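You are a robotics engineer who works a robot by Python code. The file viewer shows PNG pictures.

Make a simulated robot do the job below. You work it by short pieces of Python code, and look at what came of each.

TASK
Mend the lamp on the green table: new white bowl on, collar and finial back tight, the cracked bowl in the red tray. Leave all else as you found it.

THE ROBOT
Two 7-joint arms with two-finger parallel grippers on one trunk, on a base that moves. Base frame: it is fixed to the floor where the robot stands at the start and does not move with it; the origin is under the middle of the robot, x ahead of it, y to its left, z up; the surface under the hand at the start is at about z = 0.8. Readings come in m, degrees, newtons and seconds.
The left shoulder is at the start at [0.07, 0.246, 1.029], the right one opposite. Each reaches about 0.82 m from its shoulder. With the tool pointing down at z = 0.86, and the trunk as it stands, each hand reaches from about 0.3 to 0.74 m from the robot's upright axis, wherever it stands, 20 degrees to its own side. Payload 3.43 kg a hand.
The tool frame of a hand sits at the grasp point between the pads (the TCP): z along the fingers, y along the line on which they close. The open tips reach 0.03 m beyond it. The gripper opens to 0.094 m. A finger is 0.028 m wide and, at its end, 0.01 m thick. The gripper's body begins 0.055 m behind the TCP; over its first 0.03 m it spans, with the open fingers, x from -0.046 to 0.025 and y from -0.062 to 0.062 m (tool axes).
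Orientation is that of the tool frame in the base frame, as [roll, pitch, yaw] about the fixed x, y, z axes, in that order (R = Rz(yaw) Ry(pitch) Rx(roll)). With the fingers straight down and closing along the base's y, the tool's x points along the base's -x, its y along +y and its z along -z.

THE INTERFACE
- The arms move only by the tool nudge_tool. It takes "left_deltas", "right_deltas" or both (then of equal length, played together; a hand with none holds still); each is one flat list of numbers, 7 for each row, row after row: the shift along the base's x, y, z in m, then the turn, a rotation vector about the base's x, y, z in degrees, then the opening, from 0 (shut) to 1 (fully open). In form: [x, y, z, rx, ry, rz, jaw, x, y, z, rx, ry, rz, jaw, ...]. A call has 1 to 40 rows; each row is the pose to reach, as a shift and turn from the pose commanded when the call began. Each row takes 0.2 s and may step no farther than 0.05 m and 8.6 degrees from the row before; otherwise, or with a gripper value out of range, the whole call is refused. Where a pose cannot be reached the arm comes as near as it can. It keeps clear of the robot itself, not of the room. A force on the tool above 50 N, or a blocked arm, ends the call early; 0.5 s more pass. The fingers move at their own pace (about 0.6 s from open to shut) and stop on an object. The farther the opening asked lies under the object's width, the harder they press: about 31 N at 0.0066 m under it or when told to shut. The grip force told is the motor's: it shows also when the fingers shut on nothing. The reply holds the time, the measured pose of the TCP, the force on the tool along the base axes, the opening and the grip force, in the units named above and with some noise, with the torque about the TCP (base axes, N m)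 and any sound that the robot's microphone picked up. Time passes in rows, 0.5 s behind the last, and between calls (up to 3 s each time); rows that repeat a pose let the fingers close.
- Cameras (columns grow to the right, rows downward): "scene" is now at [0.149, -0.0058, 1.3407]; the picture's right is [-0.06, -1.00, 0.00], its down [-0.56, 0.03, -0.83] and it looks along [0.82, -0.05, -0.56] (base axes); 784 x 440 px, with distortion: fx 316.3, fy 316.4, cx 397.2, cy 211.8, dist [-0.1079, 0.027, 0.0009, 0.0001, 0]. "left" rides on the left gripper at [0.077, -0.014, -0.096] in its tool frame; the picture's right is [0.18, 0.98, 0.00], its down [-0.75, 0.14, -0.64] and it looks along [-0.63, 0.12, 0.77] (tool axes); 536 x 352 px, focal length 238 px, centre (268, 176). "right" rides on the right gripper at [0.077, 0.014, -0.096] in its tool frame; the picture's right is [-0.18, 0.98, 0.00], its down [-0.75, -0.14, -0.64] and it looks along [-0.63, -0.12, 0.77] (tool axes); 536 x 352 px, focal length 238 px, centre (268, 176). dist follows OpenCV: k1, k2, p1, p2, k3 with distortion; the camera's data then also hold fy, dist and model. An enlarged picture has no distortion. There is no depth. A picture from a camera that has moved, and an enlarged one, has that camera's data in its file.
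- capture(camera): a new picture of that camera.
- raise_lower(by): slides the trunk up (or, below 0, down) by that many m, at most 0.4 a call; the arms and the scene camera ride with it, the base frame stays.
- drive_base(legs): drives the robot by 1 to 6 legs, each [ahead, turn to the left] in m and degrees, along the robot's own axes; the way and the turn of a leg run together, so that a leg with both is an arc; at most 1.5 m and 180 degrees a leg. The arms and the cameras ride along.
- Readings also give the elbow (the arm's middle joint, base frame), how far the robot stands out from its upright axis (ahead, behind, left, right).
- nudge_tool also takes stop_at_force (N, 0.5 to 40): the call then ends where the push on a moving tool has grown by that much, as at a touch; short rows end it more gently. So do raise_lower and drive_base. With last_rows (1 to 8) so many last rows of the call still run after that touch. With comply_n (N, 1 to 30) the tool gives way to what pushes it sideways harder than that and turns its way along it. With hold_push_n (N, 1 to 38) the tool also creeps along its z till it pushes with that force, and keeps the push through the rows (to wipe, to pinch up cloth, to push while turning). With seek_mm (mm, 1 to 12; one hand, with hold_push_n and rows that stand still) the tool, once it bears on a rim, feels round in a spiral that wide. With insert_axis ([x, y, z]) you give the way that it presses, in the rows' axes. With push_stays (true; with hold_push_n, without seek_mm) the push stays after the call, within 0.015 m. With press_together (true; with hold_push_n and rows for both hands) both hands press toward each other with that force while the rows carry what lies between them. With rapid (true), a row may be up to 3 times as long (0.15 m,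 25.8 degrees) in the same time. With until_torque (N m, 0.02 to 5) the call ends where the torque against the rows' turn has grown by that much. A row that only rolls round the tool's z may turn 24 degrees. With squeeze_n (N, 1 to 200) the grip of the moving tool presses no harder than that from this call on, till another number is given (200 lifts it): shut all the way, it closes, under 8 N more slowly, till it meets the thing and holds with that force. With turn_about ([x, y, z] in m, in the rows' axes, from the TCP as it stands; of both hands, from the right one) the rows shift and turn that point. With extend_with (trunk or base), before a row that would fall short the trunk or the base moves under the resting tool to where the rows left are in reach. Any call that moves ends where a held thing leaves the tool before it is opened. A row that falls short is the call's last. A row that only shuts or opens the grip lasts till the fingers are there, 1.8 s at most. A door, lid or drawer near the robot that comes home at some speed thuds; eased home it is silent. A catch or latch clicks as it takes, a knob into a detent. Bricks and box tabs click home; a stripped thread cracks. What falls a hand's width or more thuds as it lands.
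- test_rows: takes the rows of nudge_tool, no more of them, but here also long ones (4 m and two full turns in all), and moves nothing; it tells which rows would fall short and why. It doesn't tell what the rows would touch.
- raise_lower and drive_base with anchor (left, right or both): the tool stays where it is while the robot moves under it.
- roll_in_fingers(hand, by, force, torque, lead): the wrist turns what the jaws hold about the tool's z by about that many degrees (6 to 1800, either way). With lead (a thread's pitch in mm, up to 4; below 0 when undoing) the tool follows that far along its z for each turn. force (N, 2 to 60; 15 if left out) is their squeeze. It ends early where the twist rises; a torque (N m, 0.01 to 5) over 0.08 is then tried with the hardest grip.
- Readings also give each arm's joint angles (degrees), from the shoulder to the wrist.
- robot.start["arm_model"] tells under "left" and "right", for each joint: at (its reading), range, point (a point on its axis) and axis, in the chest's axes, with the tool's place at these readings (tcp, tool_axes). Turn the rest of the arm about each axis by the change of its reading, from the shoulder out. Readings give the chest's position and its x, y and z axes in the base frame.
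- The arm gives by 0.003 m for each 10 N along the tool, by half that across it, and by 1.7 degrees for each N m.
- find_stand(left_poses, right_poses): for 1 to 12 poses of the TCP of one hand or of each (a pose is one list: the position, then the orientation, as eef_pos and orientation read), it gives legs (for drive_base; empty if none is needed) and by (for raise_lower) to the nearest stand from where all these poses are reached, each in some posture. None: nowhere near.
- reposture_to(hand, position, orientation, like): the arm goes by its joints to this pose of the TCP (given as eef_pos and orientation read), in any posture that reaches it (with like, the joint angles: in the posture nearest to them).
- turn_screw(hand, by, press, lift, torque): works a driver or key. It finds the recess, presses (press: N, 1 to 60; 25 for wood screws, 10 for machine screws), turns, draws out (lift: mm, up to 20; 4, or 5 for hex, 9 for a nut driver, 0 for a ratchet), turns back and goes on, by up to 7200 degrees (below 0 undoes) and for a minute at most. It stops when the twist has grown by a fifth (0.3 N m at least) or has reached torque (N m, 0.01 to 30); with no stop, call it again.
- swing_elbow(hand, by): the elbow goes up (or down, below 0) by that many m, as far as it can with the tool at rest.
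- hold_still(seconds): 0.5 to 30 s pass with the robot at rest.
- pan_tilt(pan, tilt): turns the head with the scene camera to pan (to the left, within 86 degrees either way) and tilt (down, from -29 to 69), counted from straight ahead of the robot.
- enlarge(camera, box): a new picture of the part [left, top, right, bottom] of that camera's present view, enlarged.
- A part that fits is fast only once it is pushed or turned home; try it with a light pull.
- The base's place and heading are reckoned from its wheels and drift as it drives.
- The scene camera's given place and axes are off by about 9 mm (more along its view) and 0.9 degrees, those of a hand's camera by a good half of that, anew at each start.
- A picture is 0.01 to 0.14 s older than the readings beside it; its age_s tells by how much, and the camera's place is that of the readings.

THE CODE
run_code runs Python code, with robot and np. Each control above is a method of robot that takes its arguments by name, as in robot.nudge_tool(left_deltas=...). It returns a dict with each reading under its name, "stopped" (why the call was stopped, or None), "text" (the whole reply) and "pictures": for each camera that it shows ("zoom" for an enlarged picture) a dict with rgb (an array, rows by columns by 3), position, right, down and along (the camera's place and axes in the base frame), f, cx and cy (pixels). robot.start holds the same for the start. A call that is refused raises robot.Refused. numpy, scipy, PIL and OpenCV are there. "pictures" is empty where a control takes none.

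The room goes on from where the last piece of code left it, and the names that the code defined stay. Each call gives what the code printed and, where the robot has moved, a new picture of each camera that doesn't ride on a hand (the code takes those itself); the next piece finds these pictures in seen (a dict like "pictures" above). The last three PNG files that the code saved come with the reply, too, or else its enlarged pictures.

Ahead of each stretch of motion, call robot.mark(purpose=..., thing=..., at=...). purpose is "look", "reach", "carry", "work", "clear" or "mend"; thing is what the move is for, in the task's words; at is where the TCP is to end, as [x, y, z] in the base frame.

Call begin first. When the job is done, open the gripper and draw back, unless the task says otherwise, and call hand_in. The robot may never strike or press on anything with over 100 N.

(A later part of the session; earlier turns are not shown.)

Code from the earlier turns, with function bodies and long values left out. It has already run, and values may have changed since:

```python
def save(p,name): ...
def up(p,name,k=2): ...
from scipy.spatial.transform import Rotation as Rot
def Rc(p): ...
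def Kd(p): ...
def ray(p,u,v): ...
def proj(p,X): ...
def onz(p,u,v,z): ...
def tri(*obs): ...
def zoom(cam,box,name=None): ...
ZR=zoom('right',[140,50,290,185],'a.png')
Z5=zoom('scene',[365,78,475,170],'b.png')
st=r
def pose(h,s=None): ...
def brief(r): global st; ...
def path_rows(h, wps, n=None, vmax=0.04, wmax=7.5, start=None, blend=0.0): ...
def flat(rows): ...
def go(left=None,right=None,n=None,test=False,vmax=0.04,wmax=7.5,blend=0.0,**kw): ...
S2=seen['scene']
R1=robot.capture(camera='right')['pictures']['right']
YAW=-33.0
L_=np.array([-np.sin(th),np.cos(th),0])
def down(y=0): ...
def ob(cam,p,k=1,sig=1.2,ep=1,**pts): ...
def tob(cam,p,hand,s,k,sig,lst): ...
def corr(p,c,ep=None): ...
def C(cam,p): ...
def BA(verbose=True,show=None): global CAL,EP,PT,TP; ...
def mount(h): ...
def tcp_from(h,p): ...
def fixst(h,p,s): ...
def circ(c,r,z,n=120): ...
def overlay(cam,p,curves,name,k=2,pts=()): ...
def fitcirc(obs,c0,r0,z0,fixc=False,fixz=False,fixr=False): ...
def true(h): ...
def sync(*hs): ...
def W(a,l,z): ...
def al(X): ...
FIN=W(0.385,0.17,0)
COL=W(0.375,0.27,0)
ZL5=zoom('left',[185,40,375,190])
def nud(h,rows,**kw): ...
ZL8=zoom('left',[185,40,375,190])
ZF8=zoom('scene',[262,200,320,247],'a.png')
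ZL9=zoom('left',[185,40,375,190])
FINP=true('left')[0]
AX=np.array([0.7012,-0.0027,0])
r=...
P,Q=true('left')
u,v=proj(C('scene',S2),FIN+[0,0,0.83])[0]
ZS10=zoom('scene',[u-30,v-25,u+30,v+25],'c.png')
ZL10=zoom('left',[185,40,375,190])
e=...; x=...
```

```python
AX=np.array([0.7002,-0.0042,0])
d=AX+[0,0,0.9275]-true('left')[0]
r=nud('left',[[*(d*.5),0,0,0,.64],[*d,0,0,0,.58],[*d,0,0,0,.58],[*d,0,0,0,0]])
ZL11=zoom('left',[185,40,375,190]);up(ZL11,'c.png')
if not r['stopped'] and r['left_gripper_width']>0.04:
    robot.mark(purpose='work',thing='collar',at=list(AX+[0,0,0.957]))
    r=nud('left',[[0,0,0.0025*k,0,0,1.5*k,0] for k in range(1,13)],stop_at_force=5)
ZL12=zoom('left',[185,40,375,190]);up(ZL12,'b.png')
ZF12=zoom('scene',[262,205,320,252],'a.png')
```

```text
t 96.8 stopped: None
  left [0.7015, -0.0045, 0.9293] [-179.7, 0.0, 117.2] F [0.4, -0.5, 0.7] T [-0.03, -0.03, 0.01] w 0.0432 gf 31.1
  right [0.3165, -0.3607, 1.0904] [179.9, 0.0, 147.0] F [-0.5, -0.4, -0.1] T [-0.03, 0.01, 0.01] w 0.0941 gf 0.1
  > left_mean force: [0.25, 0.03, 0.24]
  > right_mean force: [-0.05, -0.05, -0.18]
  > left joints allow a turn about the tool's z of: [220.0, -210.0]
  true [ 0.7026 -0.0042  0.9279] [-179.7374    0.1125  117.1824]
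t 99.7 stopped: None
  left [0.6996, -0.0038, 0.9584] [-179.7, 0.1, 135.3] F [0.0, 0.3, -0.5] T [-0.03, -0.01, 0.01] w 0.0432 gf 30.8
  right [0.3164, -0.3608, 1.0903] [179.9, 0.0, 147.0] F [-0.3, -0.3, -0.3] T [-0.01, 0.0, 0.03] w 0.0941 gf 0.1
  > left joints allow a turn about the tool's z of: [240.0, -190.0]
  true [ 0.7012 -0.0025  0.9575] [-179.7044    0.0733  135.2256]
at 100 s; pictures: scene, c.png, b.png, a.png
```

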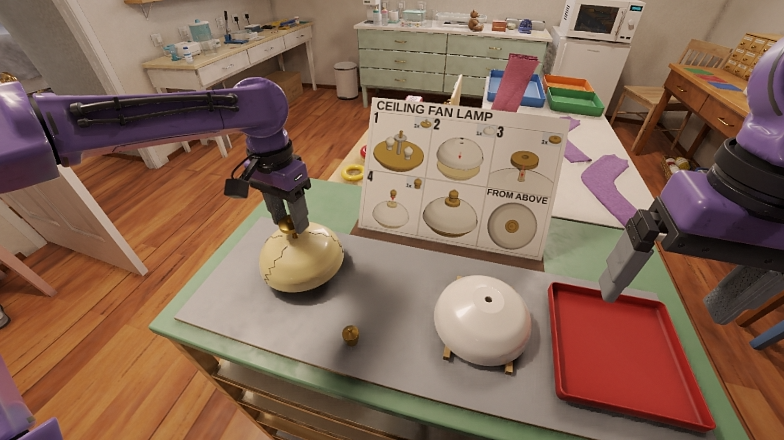

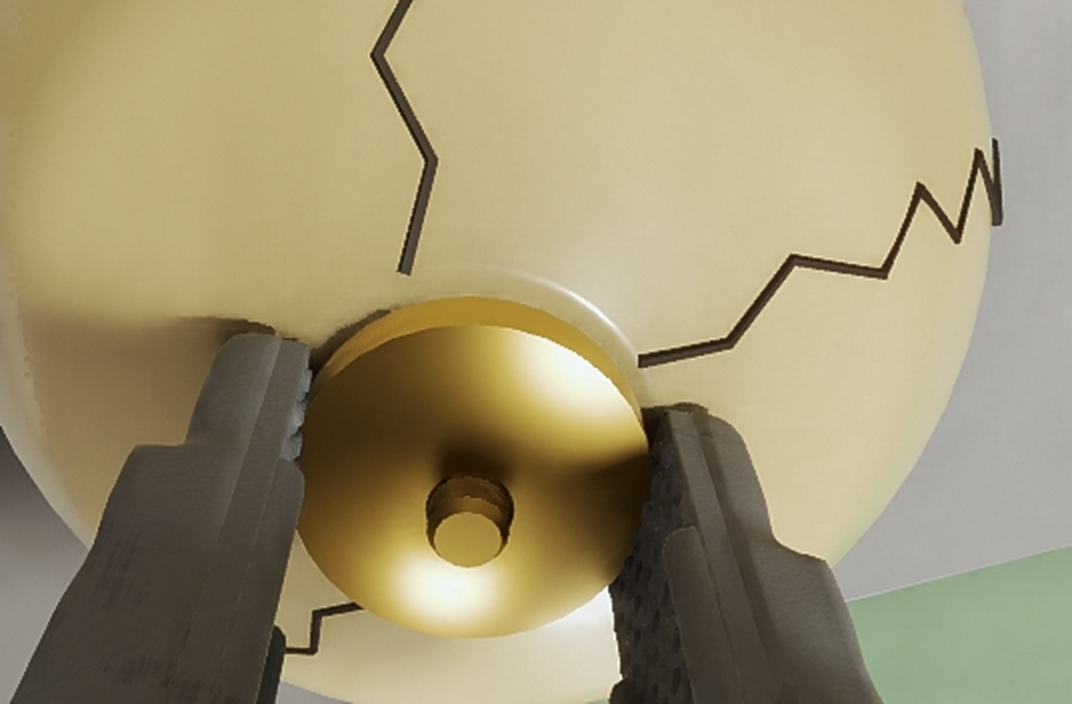

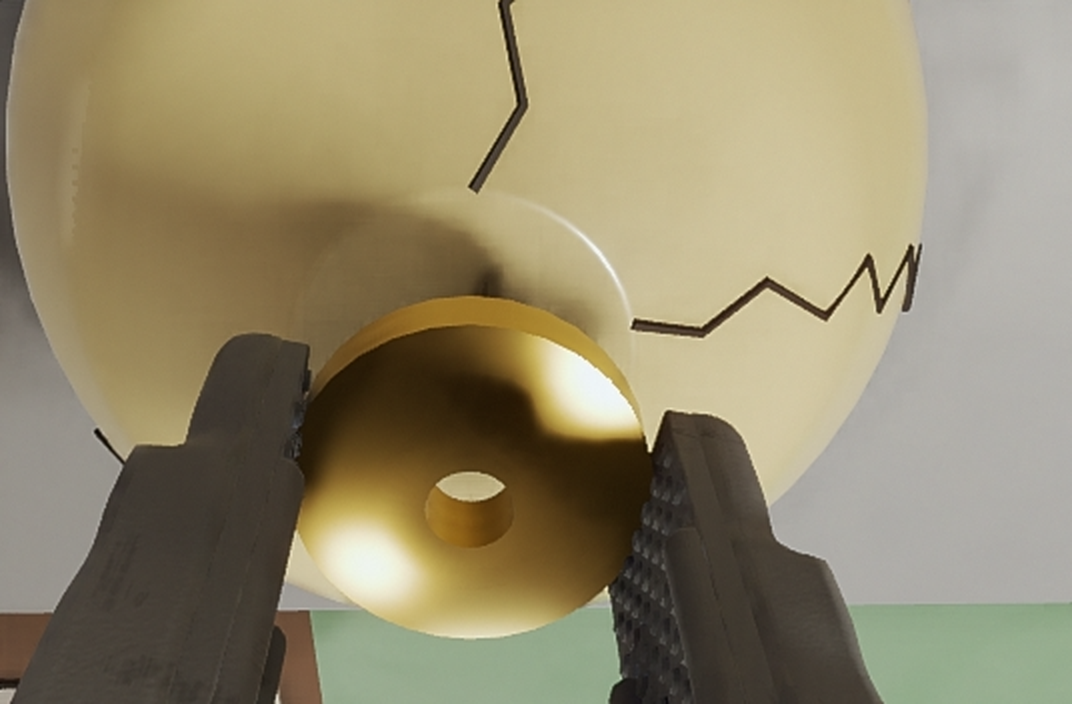

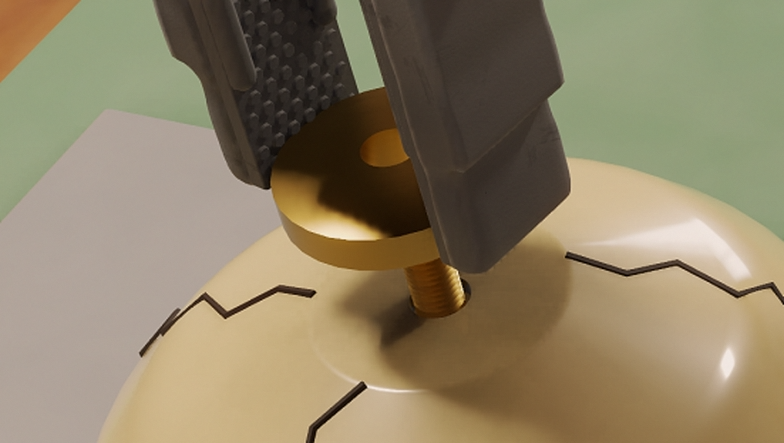

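```python
robot.mark(purpose='carry',thing='collar',at=list(COL+[0,0,0.836]))
sync('left')
r=go(left=[(COL*.7+AX*.3+[0,0,0.958],down(-4),0),(COL+[0,0,0.91],down(0),0),(COL+[0,0,0.845],down(0),0)],blend=0.025)
if not r['stopped']:
    print(true('left')[0])
    r=nud('left',[[0,0,-0.0015*k,0,0,0,0] for k in range(1,11)],stop_at_force=3.5)
ZL13=zoom('left',[185,40,375,190]);up(ZL13,'b.png')
ZF13=zoom('scene',[262,205,320,252],'a.png')
```

```text
t 102.0 stopped: None
  left [0.558, 0.0213, 0.8441] [-180.0, -0.1, 147.0] F [-0.2, -0.6, 0.4] T [-0.02, 0.02, -0.01] w 0.0432 gf 30.6
  right [0.3167, -0.3605, 1.0903] [179.9, 0.1, 147.0] F [-0.6, -0.4, -0.9] T [0.01, -0.02, 0.01] w 0.0941 gf 0.0
  > left joints allow a turn about the tool's z of: [260.0, -190.0]
[0.5569 0.0213 0.8442]
t 103.7 stopped: stopped in row 6 (left hand): the force on the tool changed by as much as was asked; the commanded pose now lies on the row's line, as far along as the tool got
  left [0.5563, 0.0203, 0.8406] [179.9, -0.1, 146.7] F [1.1, -0.3, -0.4] T [-0.05, -0.03, 0.01] w 0.043 gf 30.5
  right [0.3165, -0.3607, 1.0903] [179.9, 0.0, 147.0] F [0.2, -0.1, 0.3] T [0.0, 0.03, 0.0] w 0.0941 gf 0.2
  > left joints allow a turn about the tool's z of: [260.0, -190.0]
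  > stopped in row 6 (left hand): the force on the tool changed by as much as was asked; the commanded pose now lies on the row's line, as far along as the tool got
  true [0.5568 0.0211 0.8392] [-179.9769   -0.1037  146.91  ]
at 104 s; pictures: scene, b.png, a.png
```

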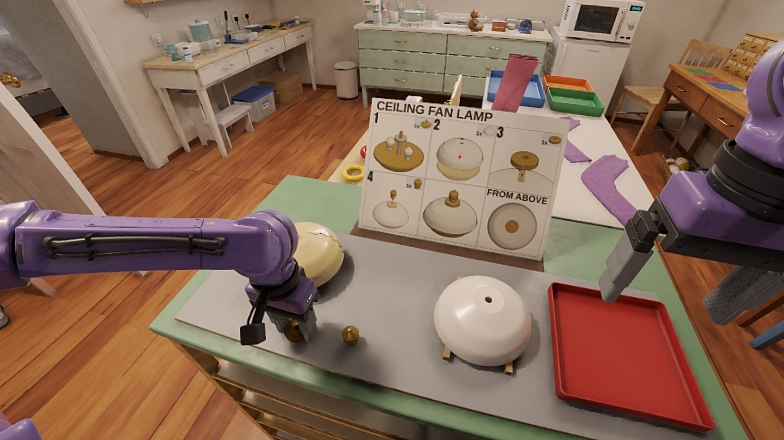

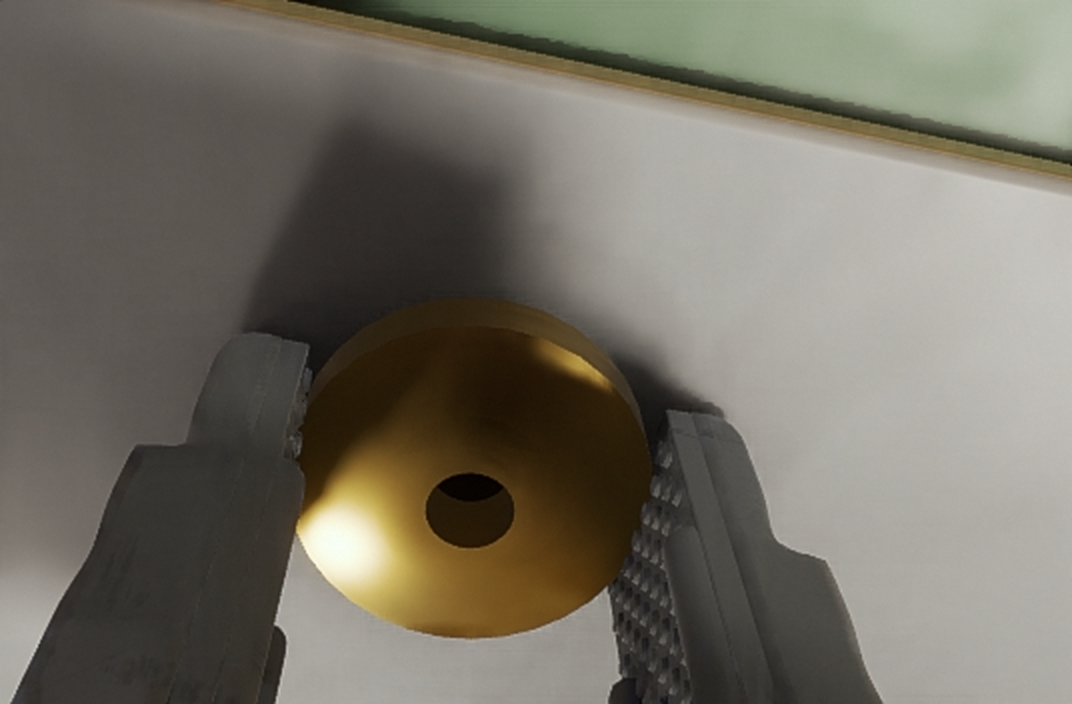

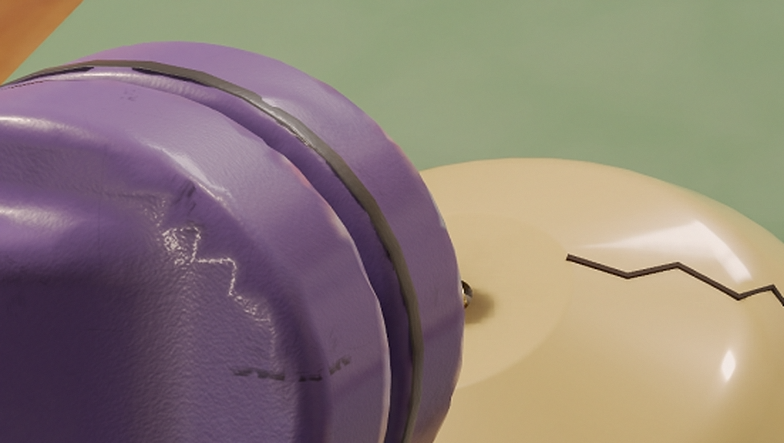

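```python
COLP=true('left')[0]
S3=seen['scene']
ZT=zoom('scene',[540,275,725,435],'a.png')
ZRT=zoom('right',[110,30,330,200]);up(ZRT,'b.png')
ZW3=zoom('scene',[420,268,545,380],'c.png')
ZRW=zoom('right',[300,20,450,160])
```

```text
at 104 s; pictures: a.png, b.png, c.png
```

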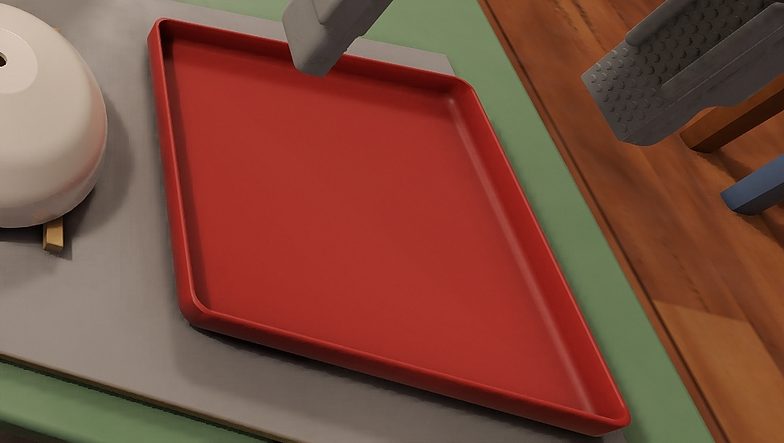

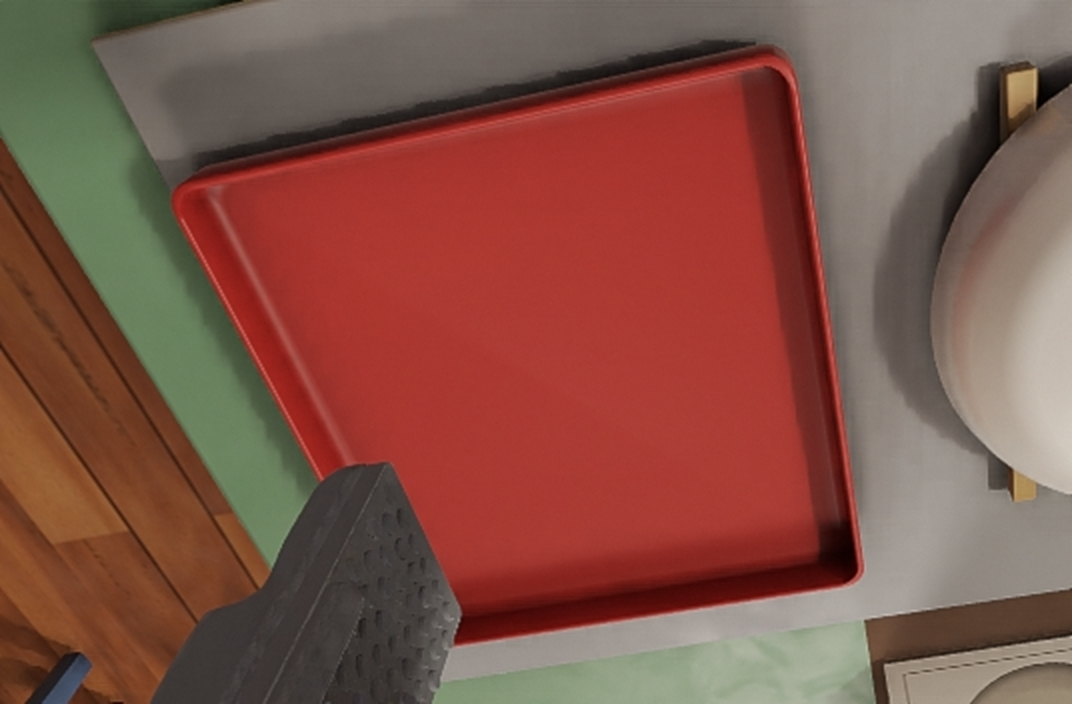

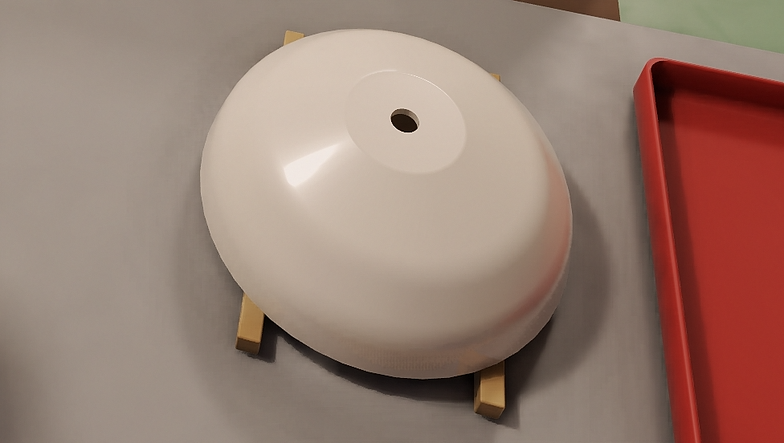

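```python
ob('scene',ZS10,sig=3,ftip=(395,185)); ob('left',ZL9,2,sig=1.5,ftip=(467,620))
ob('scene',ZW3,sig=1.2,wh=(404.5,120.5),sk2=(492,403),sk1=(248,341),boardR=(621,22))
ob('right',ZRT,2,sig=1,sk2=(1020,68),mnr=(92,43),boardR=(864,620),tr1=(858,582),tr4=(788,64),tr3=(177,198))
ob('right',R1,2,sig=1,sk1=(829,62))
ob('scene',ZT,sig=1.5,tr1=(160,20),tr4=(199,304),tr3=(625,423))
ob('scene',Z5,sig=1.5,ep=0,sk1=(262,387),sk2=(516,398)); ob('right',ZR,sig=1,ep=0,sk1=(384,101),sk2=(210,33))
ob('left',ZL10,2,sig=1.5,rod=(473,503)); ob('scene',ZF8,sig=2,rod=(420,279))
BA(show=('tip','wh','ftip','sk1','sk2','tr1','tr3','tr4','mnr','mnl','rod','boardR'))
for n in ('wh','sk1','sk2','tr1','tr3','tr4','rod','boardL','boardR','shL','mnl','mnr'): print(n,al(PT[n]))
q=C('scene',ZT)
for z in (0.825,0.83):
  print(z)
  for n,l in dict(left=[(161,50),(192,280)],near=[(240,319),(590,416)],right=[(480,105),(610,380)],far=[(200,26),(440,71)]).items(): print(n,[al(onz(q,u,v,z))[:2] for u,v in l])
print('rim',fitcirc([('scene',ZW3,1,[(420,379),(350,367),(290,336),(245,294),(207,220),(201,180),(505,360),(550,318),(572,240)])],PT['wh'],.085,.82,fixc=True))
# sheet's top corner, at the same L as its lower corner
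o,d=ray(C('scene',S3),371,97); t=(al(PT['shL'])[1]-al(o)[1])/(d@L_); print('sheet top',al(o+t*d))
prof=[(0.085,0),(0.0835,0.01),(0.0803,0.0215),(0.076,0.0285),(0.0652,0.041),(0.026,0.060)]
c=PT['wh']
overlay('scene',ZW3,[circ(c,r_,c[2]-0.06+z) for r_,z in prof],'a.png')
overlay('left',ZL5,[circ([0.7002,-0.0031],r_,0.8375+z) for r_,z in prof],'b.png')
```

```text
rms 0.7989966515035299
[[ 0.0041  0.0019  0.0154  0.0024  0.0154  0.0123]
 [ 0.0002  0.0044 -0.0012 -0.0136 -0.0061  0.0081]
 [-0.0031 -0.0016  0.0078 -0.0128 -0.0074  0.    ]]
[[0.0009 0.0013 0.0008 0.0016 0.0014 0.001 ]
 [0.0002 0.0008 0.001  0.0011 0.0012 0.0017]
 [0.0002 0.0008 0.001  0.002  0.0013 0.0014]]
ep [ 0.0005  0.0006 -0.0057] tp [ 0.0137  0.0009  0.0276  0.0228  0.0403 -0.0659  0.0228  0.0221 -0.0659] [0.0002 0.0002 0.0013]
boardR [ 0.5401 -0.4828  0.8031] [0.002  0.0021 0.003 ]
ftip [ 0.5125 -0.0672  0.8474] [0.0019 0.0007 0.0027]
mnl [0.6442 0.2492 0.807 ] [0.0019 0.0014 0.0027]
mnr [ 0.1634 -0.508   0.8079] [0.0012 0.0024 0.0042]
rod [ 0.6992 -0.0039  0.9182] [0.0005 0.0003 0.0015]
sk1 [ 0.431  -0.2063  0.8211] [0.0009 0.0006 0.0024]
sk2 [ 0.3776 -0.2906  0.8215] [0.0007 0.0006 0.0022]
tip [ 0.701  -0.0025  0.9477] [0.0002 0.0002 0.0013]
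tr1 [ 0.4945 -0.4555  0.8374] [0.0024 0.0022 0.0039]
tr3 [ 0.2089 -0.522   0.8308] [0.001  0.0034 0.005 ]
tr4 [ 0.3203 -0.3429  0.8403] [0.0008 0.0009 0.003 ]
wh [ 0.4759 -0.2937  0.8814] [0.0011 0.0008 0.0021]
big 71 scene boardL  [-0.7375  3.6428]
big 89 right boardL  [ 1.4714 -2.4888]
big 154 right right far [-1.0294  3.4585]
wh [ 0.4786 -0.0395  0.8814]
sk1 [0.3933 0.0094 0.8211]
sk2 [ 0.3944 -0.0903  0.8215]
tr1 [ 0.5823 -0.1649  0.8374]
tr3 [ 0.379  -0.3762  0.8308]
tr4 [ 0.3749 -0.1654  0.8403]
rod [0.508  0.3252 0.9182]
boardL [0.6319 0.2763 0.8006]
boardR [ 0.6354 -0.1631  0.8031]
shL [0.6581 0.2642 0.8039]
mnl [0.3241 0.5076 0.807 ]
mnr [ 0.3332 -0.3894  0.8079]
0.825
left [array([ 0.5625, -0.1676]), array([ 0.3943, -0.1694])]
near [array([ 0.3794, -0.1934]), array([ 0.3801, -0.3651])]
right [array([ 0.5755, -0.3832]), array([ 0.4024, -0.384 ])]
far [array([ 0.5945, -0.1993]), array([ 0.5996, -0.3658])]
0.83
left [array([ 0.5583, -0.1657]), array([ 0.3918, -0.1674])]
near [array([ 0.3771, -0.1913]), array([ 0.3778, -0.3612])]
right [array([ 0.5712, -0.3791]), array([ 0.3998, -0.3799])]
far [array([ 0.59  , -0.1971]), array([ 0.5951, -0.3619])]
rim (array([ 0.4759, -0.2937,  0.0851,  0.8228]), 0.0004996679591248376)
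sheet top [0.7923 0.2642 1.0731]
at 104 s; pictures: a.png, b.png
```

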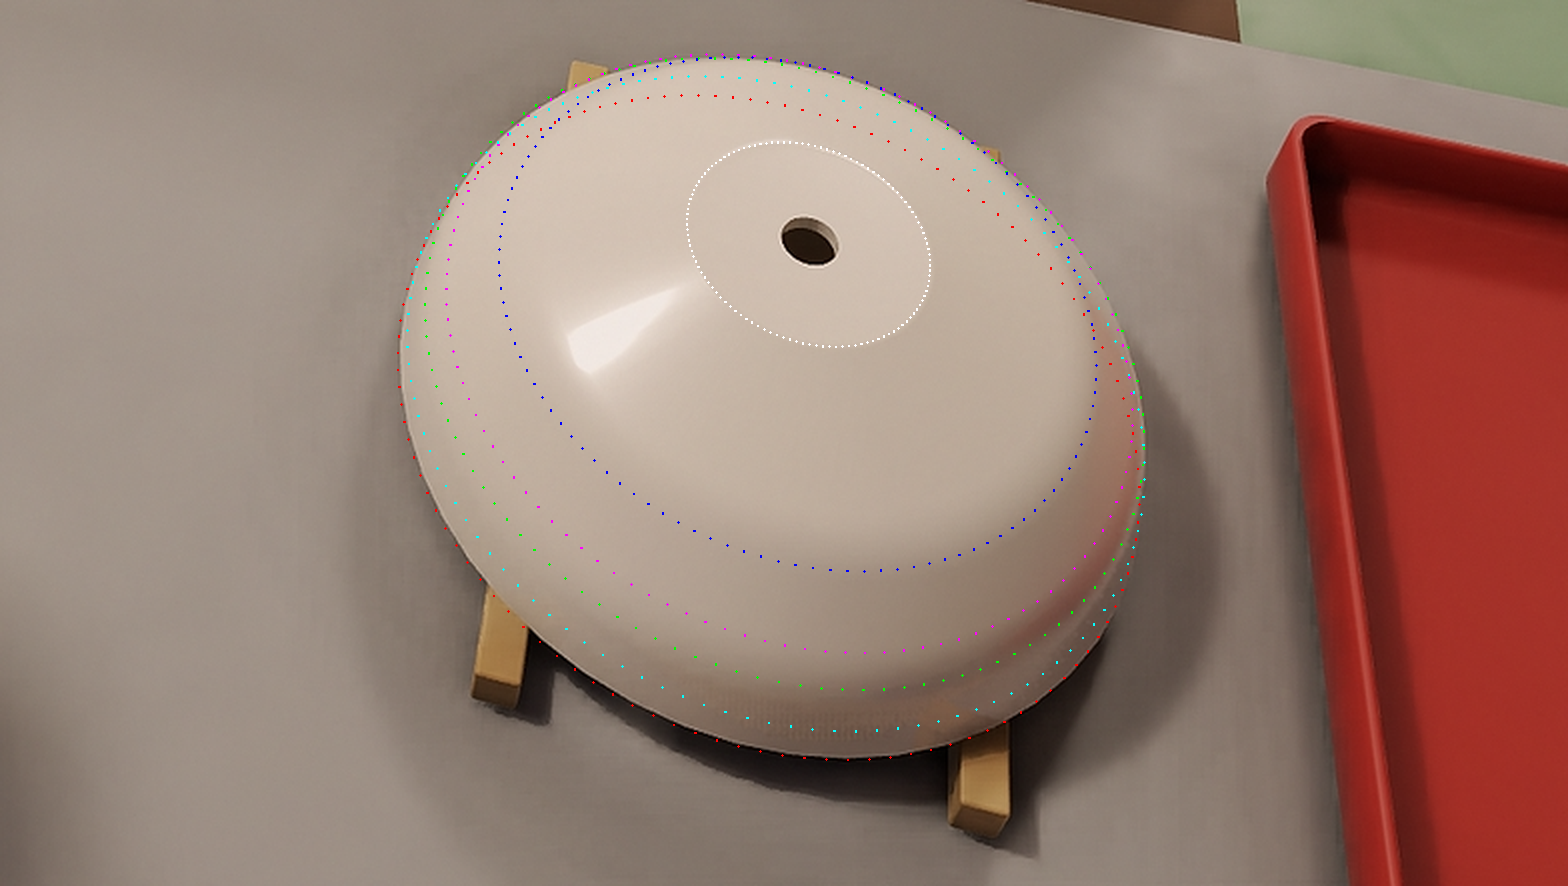

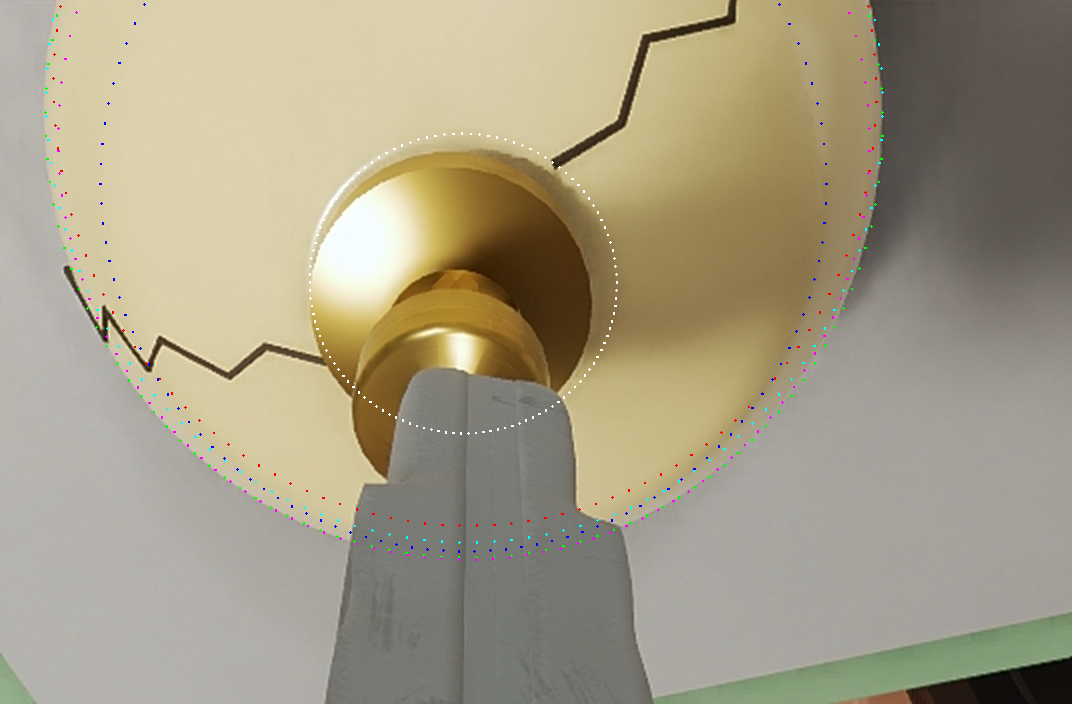

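```python
robot.mark(purpose='clear',thing='collar',at=list(COLP+[0,0,0.14]))
r=nud('left',[[0,0,-0.001,0,0,0,.58],[0,0,0.003,0,0,0,.68],[0,0,0.02,0,0,-2,.8],[0,0,0.05,0,0,-7,.9],[0,0,0.085,0,0,-14,1],[0,0,0.12,0,0,-21,1],[0,0,0.14,0,0,-25,1]])
robot.mark(purpose='reach',thing='cracked bowl',at=[0.70,-0.004,0.86])
r=robot.drive_base(legs=[[0,30]]); brief(r); print(r['robot x, y, heading'],r['chest position'])
r=robot.pan_tilt(pan=0,tilt=42); brief(r)
sync()
def pair(c,psi,rad,z,phi=2):
    t=np.radians(YAW+psi); l=np.array([-np.sin(t),np.cos(t),0]); c=np.array([c[0],c[1],z])
    T=Rot.from_euler('y',-phi,degrees=True)
    return (c+rad*l,down(psi-90)*T,1.0),(c-rad*l,down(psi+90)*T,1.0)
AX=np.array([0.6998,-0.0040,0])
a1,b1=pair(AX,45,0.105,0.97); a2,b2=pair(AX,45,0.097,0.90); a3,b3=pair(AX,45,0.085,0.859)
t=go(left=[a1,a2,a3],right=[b1,b2,b3],test=True)
```

```text
t 105.7 stopped: None
  left [0.5559, 0.0195, 0.9802] [180.0, 0.0, 121.8] F [0.3, -0.5, -0.1] T [-0.01, 0.01, 0.0] w 0.0936 gf 0.0
  right [0.3167, -0.3608, 1.0901] [179.9, 0.0, 147.0] F [0.3, 0.1, -0.1] T [0.0, 0.02, -0.03] w 0.0941 gf 0.1
  > left joints allow a turn about the tool's z of: [250.0, -110.0]
  true [0.5563 0.0204 0.98  ] [-179.9857    0.0219  121.8874]
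t 107.7 stopped: None
  left [0.4827, 0.2472, 0.979] [-180.0, -0.2, 152.1] F [-1.3, -0.9, 1.3] T [-0.02, 0.04, 0.01] w 0.0936 gf 0.1
  right [0.4693, -0.2007, 1.0914] [179.9, -0.1, 177.2] F [-0.2, 0.3, -1.2] T [-0.02, 0.0, 0.01] w 0.0941 gf 0.2
[0.0946, 0.0006, -2.8] [0.0962, 0.001, 1.031]
t 108.8 stopped: None
  left [0.4829, 0.2474, 0.9788] [-179.9, 0.0, 152.0] F [-0.8, 0.0, -0.7] T [0.01, -0.02, 0.02] w 0.0936 gf 0.0
  right [0.4692, -0.2003, 1.0916] [180.0, -0.1, 177.1] F [0.4, -0.4, 0.5] T [-0.02, -0.02, 0.01] w 0.0941 gf 0.0
24 every row is in reach
at 109 s; pictures: scene
```

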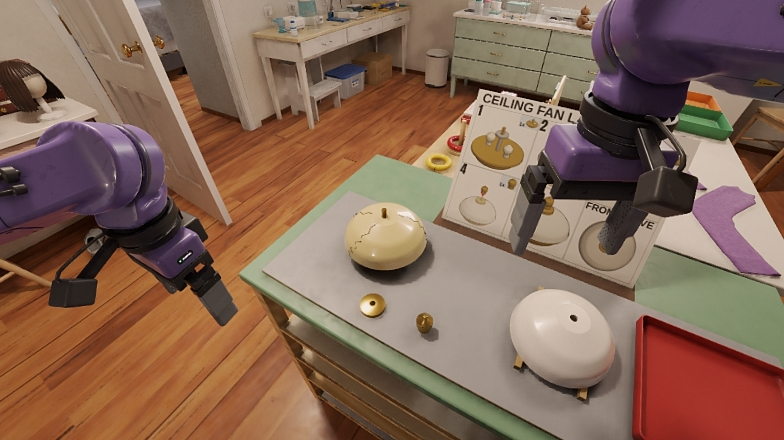

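```python
ZB4=zoom('scene',[335,195,440,278])
overlay('scene',ZB4,[circ(AX,r_,0.8375+z) for r_,z in prof]+[circ(AX,.004,.9175,30)],'a.png')
ZF14=zoom('scene',[363,200,407,228],'b.png')
```

```text
at 109 s; pictures: a.png, b.png
```

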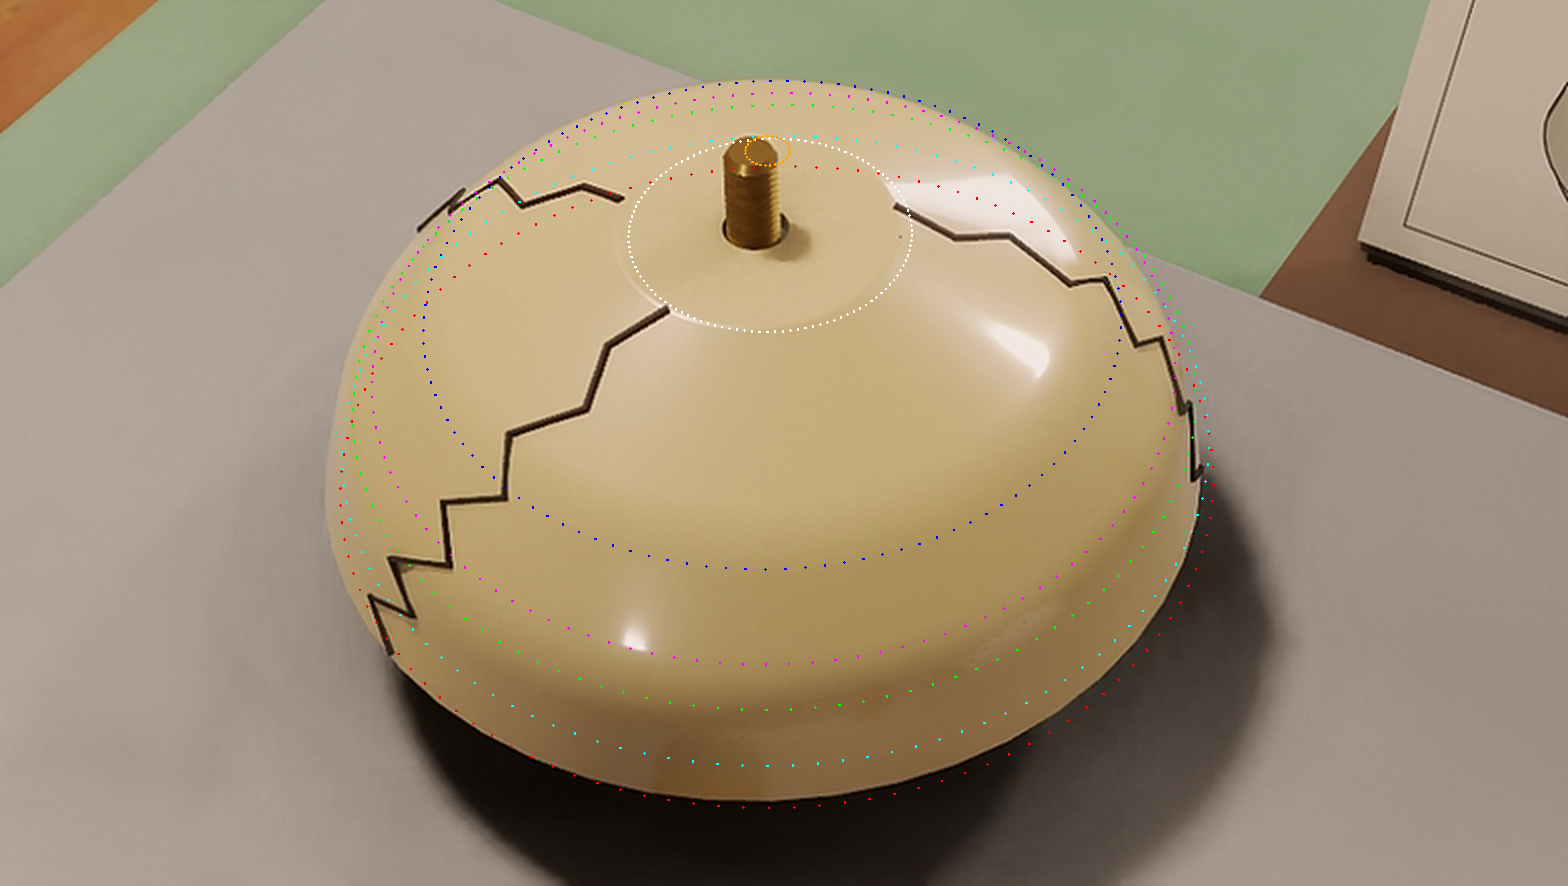

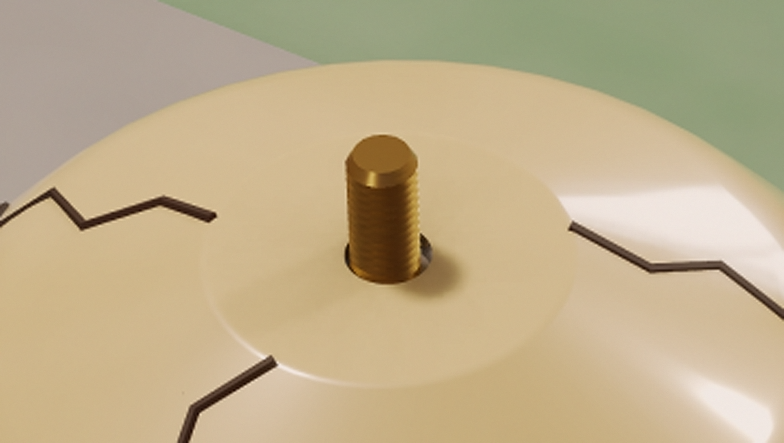

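```python
BC=onz(C('scene',ZF14),388,254,0.898); print(BC, onz(C('scene',ZF14),381,153,0.917))
a1,b1=pair(BC,45,0.115,0.975); a2,b2=pair(BC,45,0.097,0.885)
robot.mark(purpose='reach',thing='cracked bowl',at=list(pair(BC,45,0.085,0.859)[0][0]))
r=go(left=[a1,a2],right=[b1,b2],blend=0.03)
print(r['left_joint angles'],r['right_joint angles'])
sync(); print(pose('left')[0]-a2[0],pose('right')[0]-b2[0])
stA=dict(st)
LA=robot.capture(camera='left')['pictures']['left'];RA=robot.capture(camera='right')['pictures']['right']
cv=[circ(BC,r_,0.838+z) for r_,z in prof]
overlay('left',LA,cv[:1],'a.png');overlay('right',RA,cv[:1],'b.png')
ZA=zoom('scene',[300,160,470,280],'c.png')
```

```text
[ 0.7008 -0.0012  0.898 ] [ 0.7007 -0.0008  0.917 ]
t 113.8 stopped: None
  left [0.68, 0.0927, 0.8846] [-180.0, 1.8, 102.2] F [-0.3, 0.0, -0.9] T [-0.01, -0.01, 0.02] w 0.0936 gf 0.0
  right [0.7199, -0.0939, 0.8853] [-179.9, 1.8, -78.1] F [0.0, -0.6, -0.1] T [0.01, 0.01, 0.01] w 0.0941 gf 0.0
  > left joints allow a turn about the tool's z of: [210.0, -220.0]
  > right joints allow a turn about the tool's z of: [230.0, -150.0]
[110.6, 26.4, 67.1, 78.1, -39.3, -95.4, 0.2] [101.9, 8.5, 74.6, 50.4, -37.8, -104.4, -32.2]
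[-0.0007  0.0005 -0.0008] [-0.0004  0.0015 -0.0004]
at 114 s; pictures: scene, a.png, b.png, c.png
```

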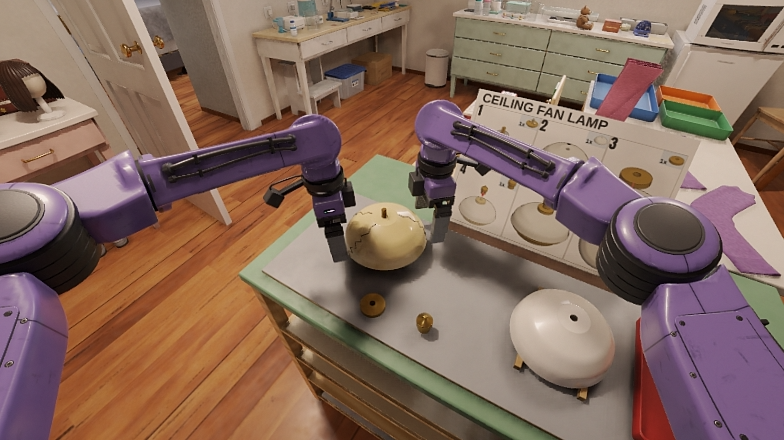

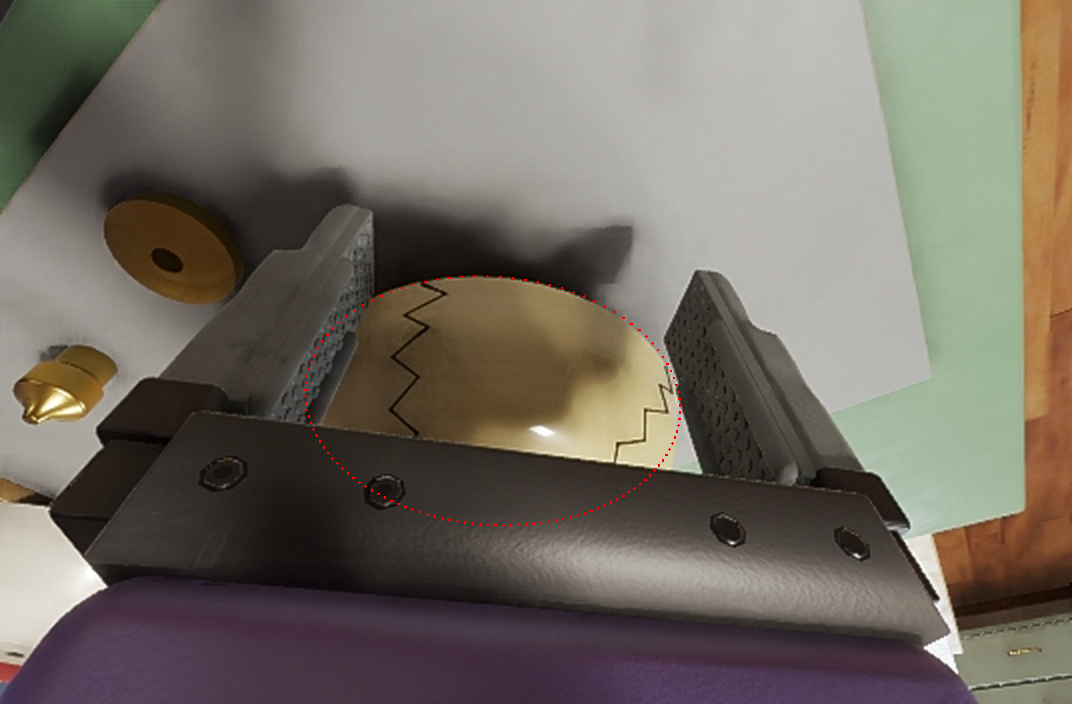

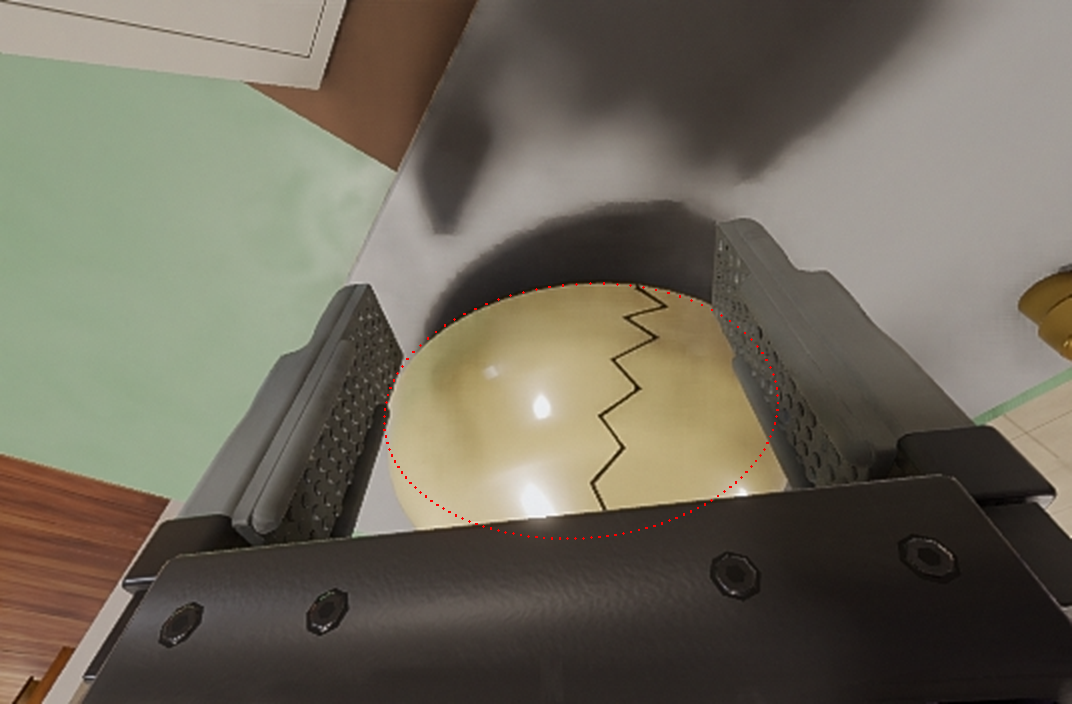

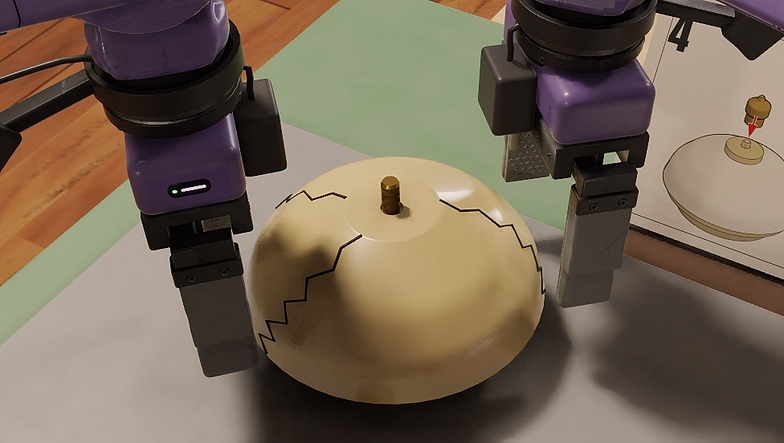

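```python
a3,b3=pair(BC,45,0.0875,0.859)
r=go(left=[pair(BC,45,0.094,0.864)[0],a3],right=[pair(BC,45,0.094,0.864)[1],b3],n=5)
def rel(c,psi):
    sync(); t=np.radians(YAW+psi); a=np.array([np.cos(t),np.sin(t),0]); l=np.array([-np.sin(t),np.cos(t),0])
    for h in('left','right'):
        P,Q=pose(h); F=np.array(st[h+'_contact_force']);T=np.array(st[h+'_wrist_torque'])
        print('  rel',h,np.array([(P-c)@a,(P-c)@l,P[2]]),Q.as_euler('xyz',degrees=True).round(2),'F',np.array([F@a,F@l,F[2]]).round(1),'T',np.array([T@a,T@l,T[2]]).round(2))
rel(BC,45)
def both(rows,f=8,**kw):
    rows=[list(x)+[0]*(6-len(x))+[1.0] for x in rows]
    mid=(pose('left')[0]-pose('right')[0])/2
    r=robot.nudge_tool(left_deltas=flat(rows),right_deltas=flat(rows),press_together=True,hold_push_n=f,turn_about=[float(x) for x in mid],**kw); brief(r); return r
if not r['stopped']:
    r=both([[0,0,0]]*6)
    rel(BC,45)
def look2():
    global LA,RA
    LA=zoom('left',[130,80,400,230]);RA=zoom('right',[140,80,410,230])
    up(LA,'a.png');up(RA,'b.png')
look2(); ZA=zoom('scene',[300,160,470,280],'c.png')
```

```text
t 116.0 stopped: None
  left [0.6816, 0.0835, 0.86] [-180.0, 1.9, 101.7] F [0.6, -0.4, 0.0] T [-0.01, 0.02, -0.04] w 0.0936 gf 0.0
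  right [0.7194, -0.088, 0.8598] [-179.9, 1.9, -77.7] F [-0.8, -0.5, 0.5] T [0.01, 0.02, 0.01] w 0.0941 gf 0.1
  > left joints allow a turn about the tool's z of: [210.0, -220.0]
  > right joints allow a turn about the tool's z of: [230.0, -150.0]
  rel left [0.     0.0868 0.86  ] [-179.93    1.91  101.68] F [ 0.5 -0.5  0. ] T [-0.01  0.02 -0.04]
  rel right [ 0.0002 -0.0887  0.8583] [-179.87    1.88  -77.7 ] F [-0.9 -0.3  0.5] T [0.01 0.02 0.01]
t 117.4 stopped: None
  left [0.6832, 0.0801, 0.8621] [179.8, 1.6, 101.6] F [0.3, 7.0, 0.5] T [0.16, -0.01, 0.0] w 0.0936 gf 0.1
  right [0.7196, -0.0841, 0.8592] [-179.8, 1.4, -77.2] F [0.0, -7.8, -0.5] T [-0.16, 0.01, 0.37] w 0.0941 gf 0.0
  > left_mean force: [-0.01, 5.07, 0.29]
  > right_mean force: [-0.18, -4.8, 0.12]
  > left joints allow a turn about the tool's z of: [200.0, -220.0]
  > right joints allow a turn about the tool's z of: [230.0, -150.0]
  rel left [0.0006 0.0834 0.8617] [179.94   1.39 101.7 ] F [1.7 6.8 0.5] T [ 0.15 -0.04  0.  ]
  rel right [ 0.0013 -0.0846  0.8602] [180.     1.39 -77.1 ] F [-1.6 -7.6 -0.5] T [-0.15  0.04  0.37]
at 117 s; pictures: scene, a.png, b.png, c.png
```

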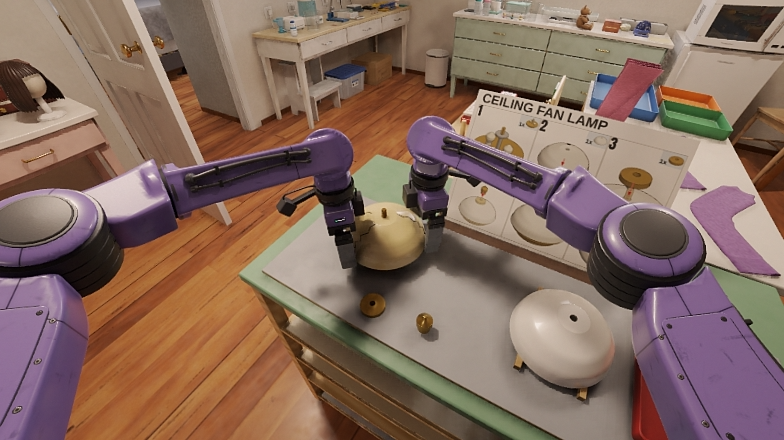

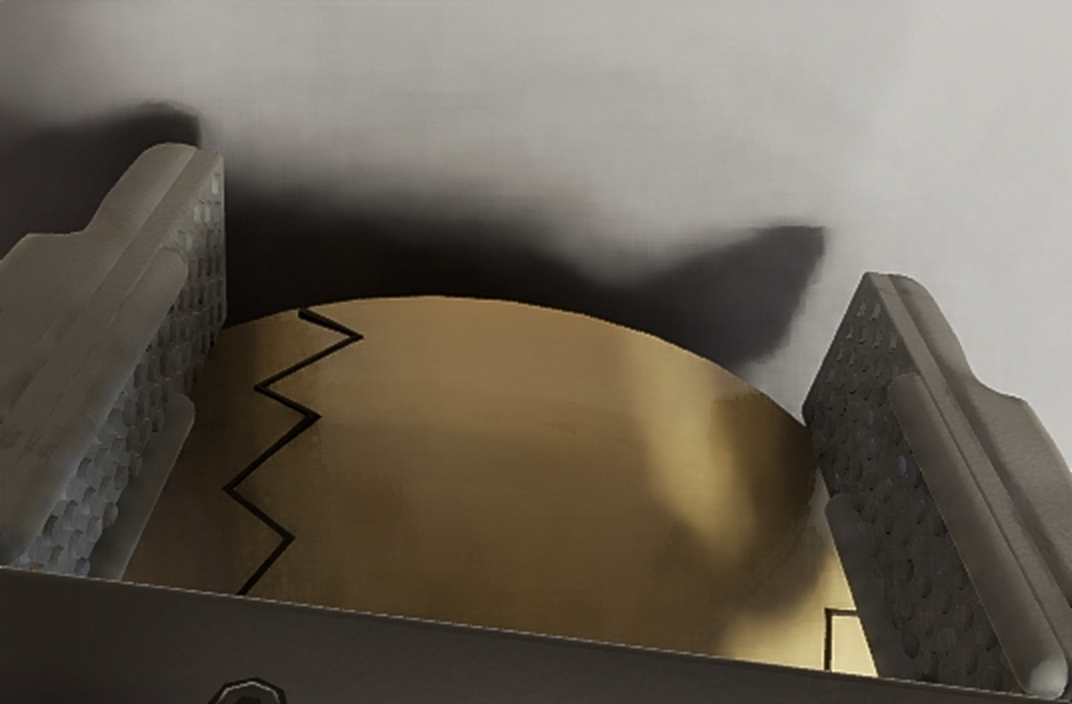

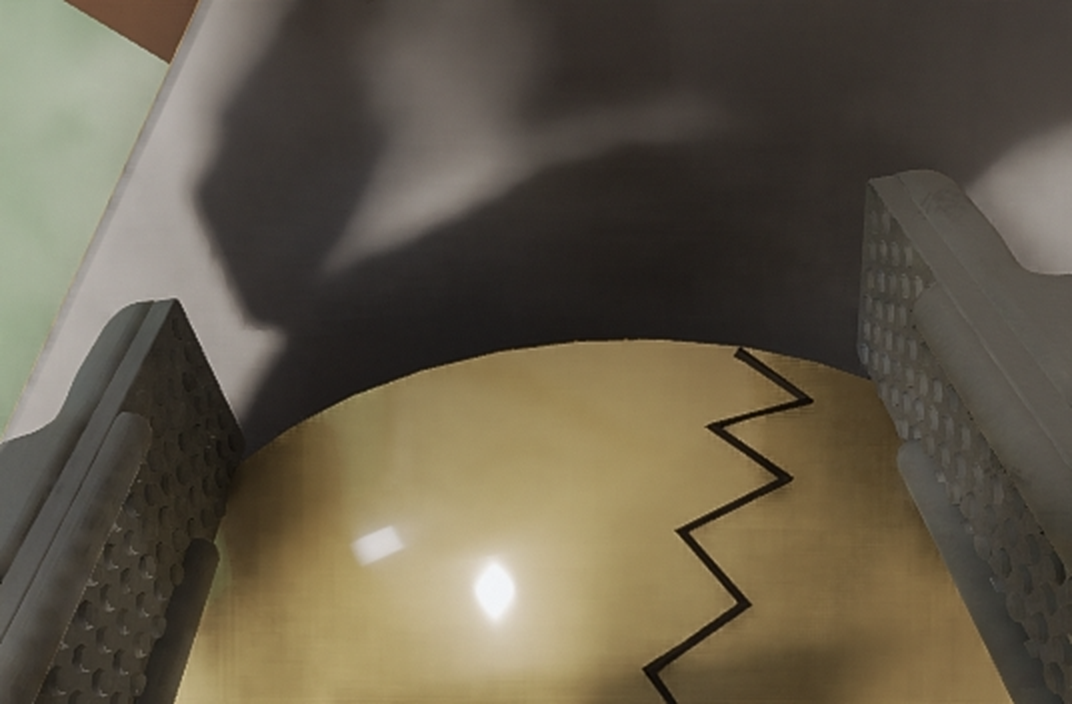

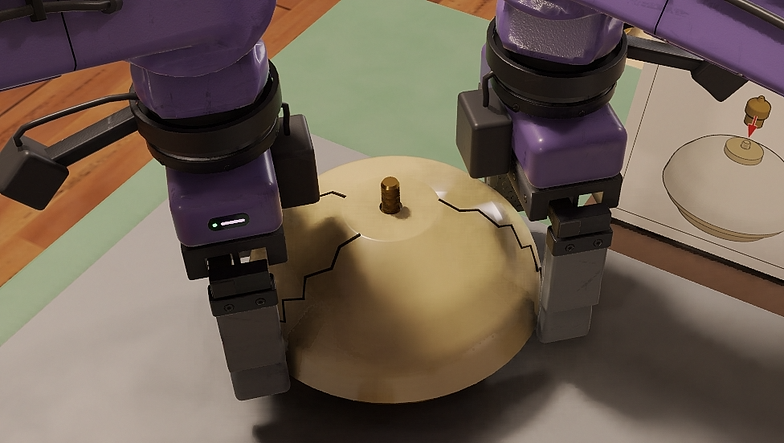

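```python
robot.mark(purpose='carry',thing='cracked bowl',at=list(W(0.483,-0.271+0.085,0.84)))
r=both([[0,0,0]]*2+[[0,0,z] for z in (0.001,0.003,0.005,0.008,0.010)],f=12)
rel(BC,45)
look2(); ZA=zoom('scene',[300,160,470,280],'c.png')
```

```text
t 119.3 stopped: None
  left [0.6857, 0.0808, 0.8687] [-179.9, 1.5, 101.6] F [-0.7, 11.7, -1.9] T [0.27, 0.14, -0.02] w 0.0936 gf 0.3
  right [0.7201, -0.0834, 0.8689] [179.7, 1.5, -77.2] F [1.5, -12.1, -0.6] T [-0.26, -0.07, 0.34] w 0.0941 gf 0.3
  > left joints allow a turn about the tool's z of: [210.0, -220.0]
  > right joints allow a turn about the tool's z of: [230.0, -150.0]
  rel left [0.0014 0.0836 0.868 ] [-179.94    1.47  101.59] F [ 1.7 11.6 -1.9] T [ 0.29  0.08 -0.02]
  rel right [ 0.0001 -0.0845  0.8687] [179.79   1.59 -77.36] F [ -1.  -12.1  -0.6] T [-0.27 -0.01  0.34]
at 119 s; pictures: scene, a.png, b.png, c.png
```

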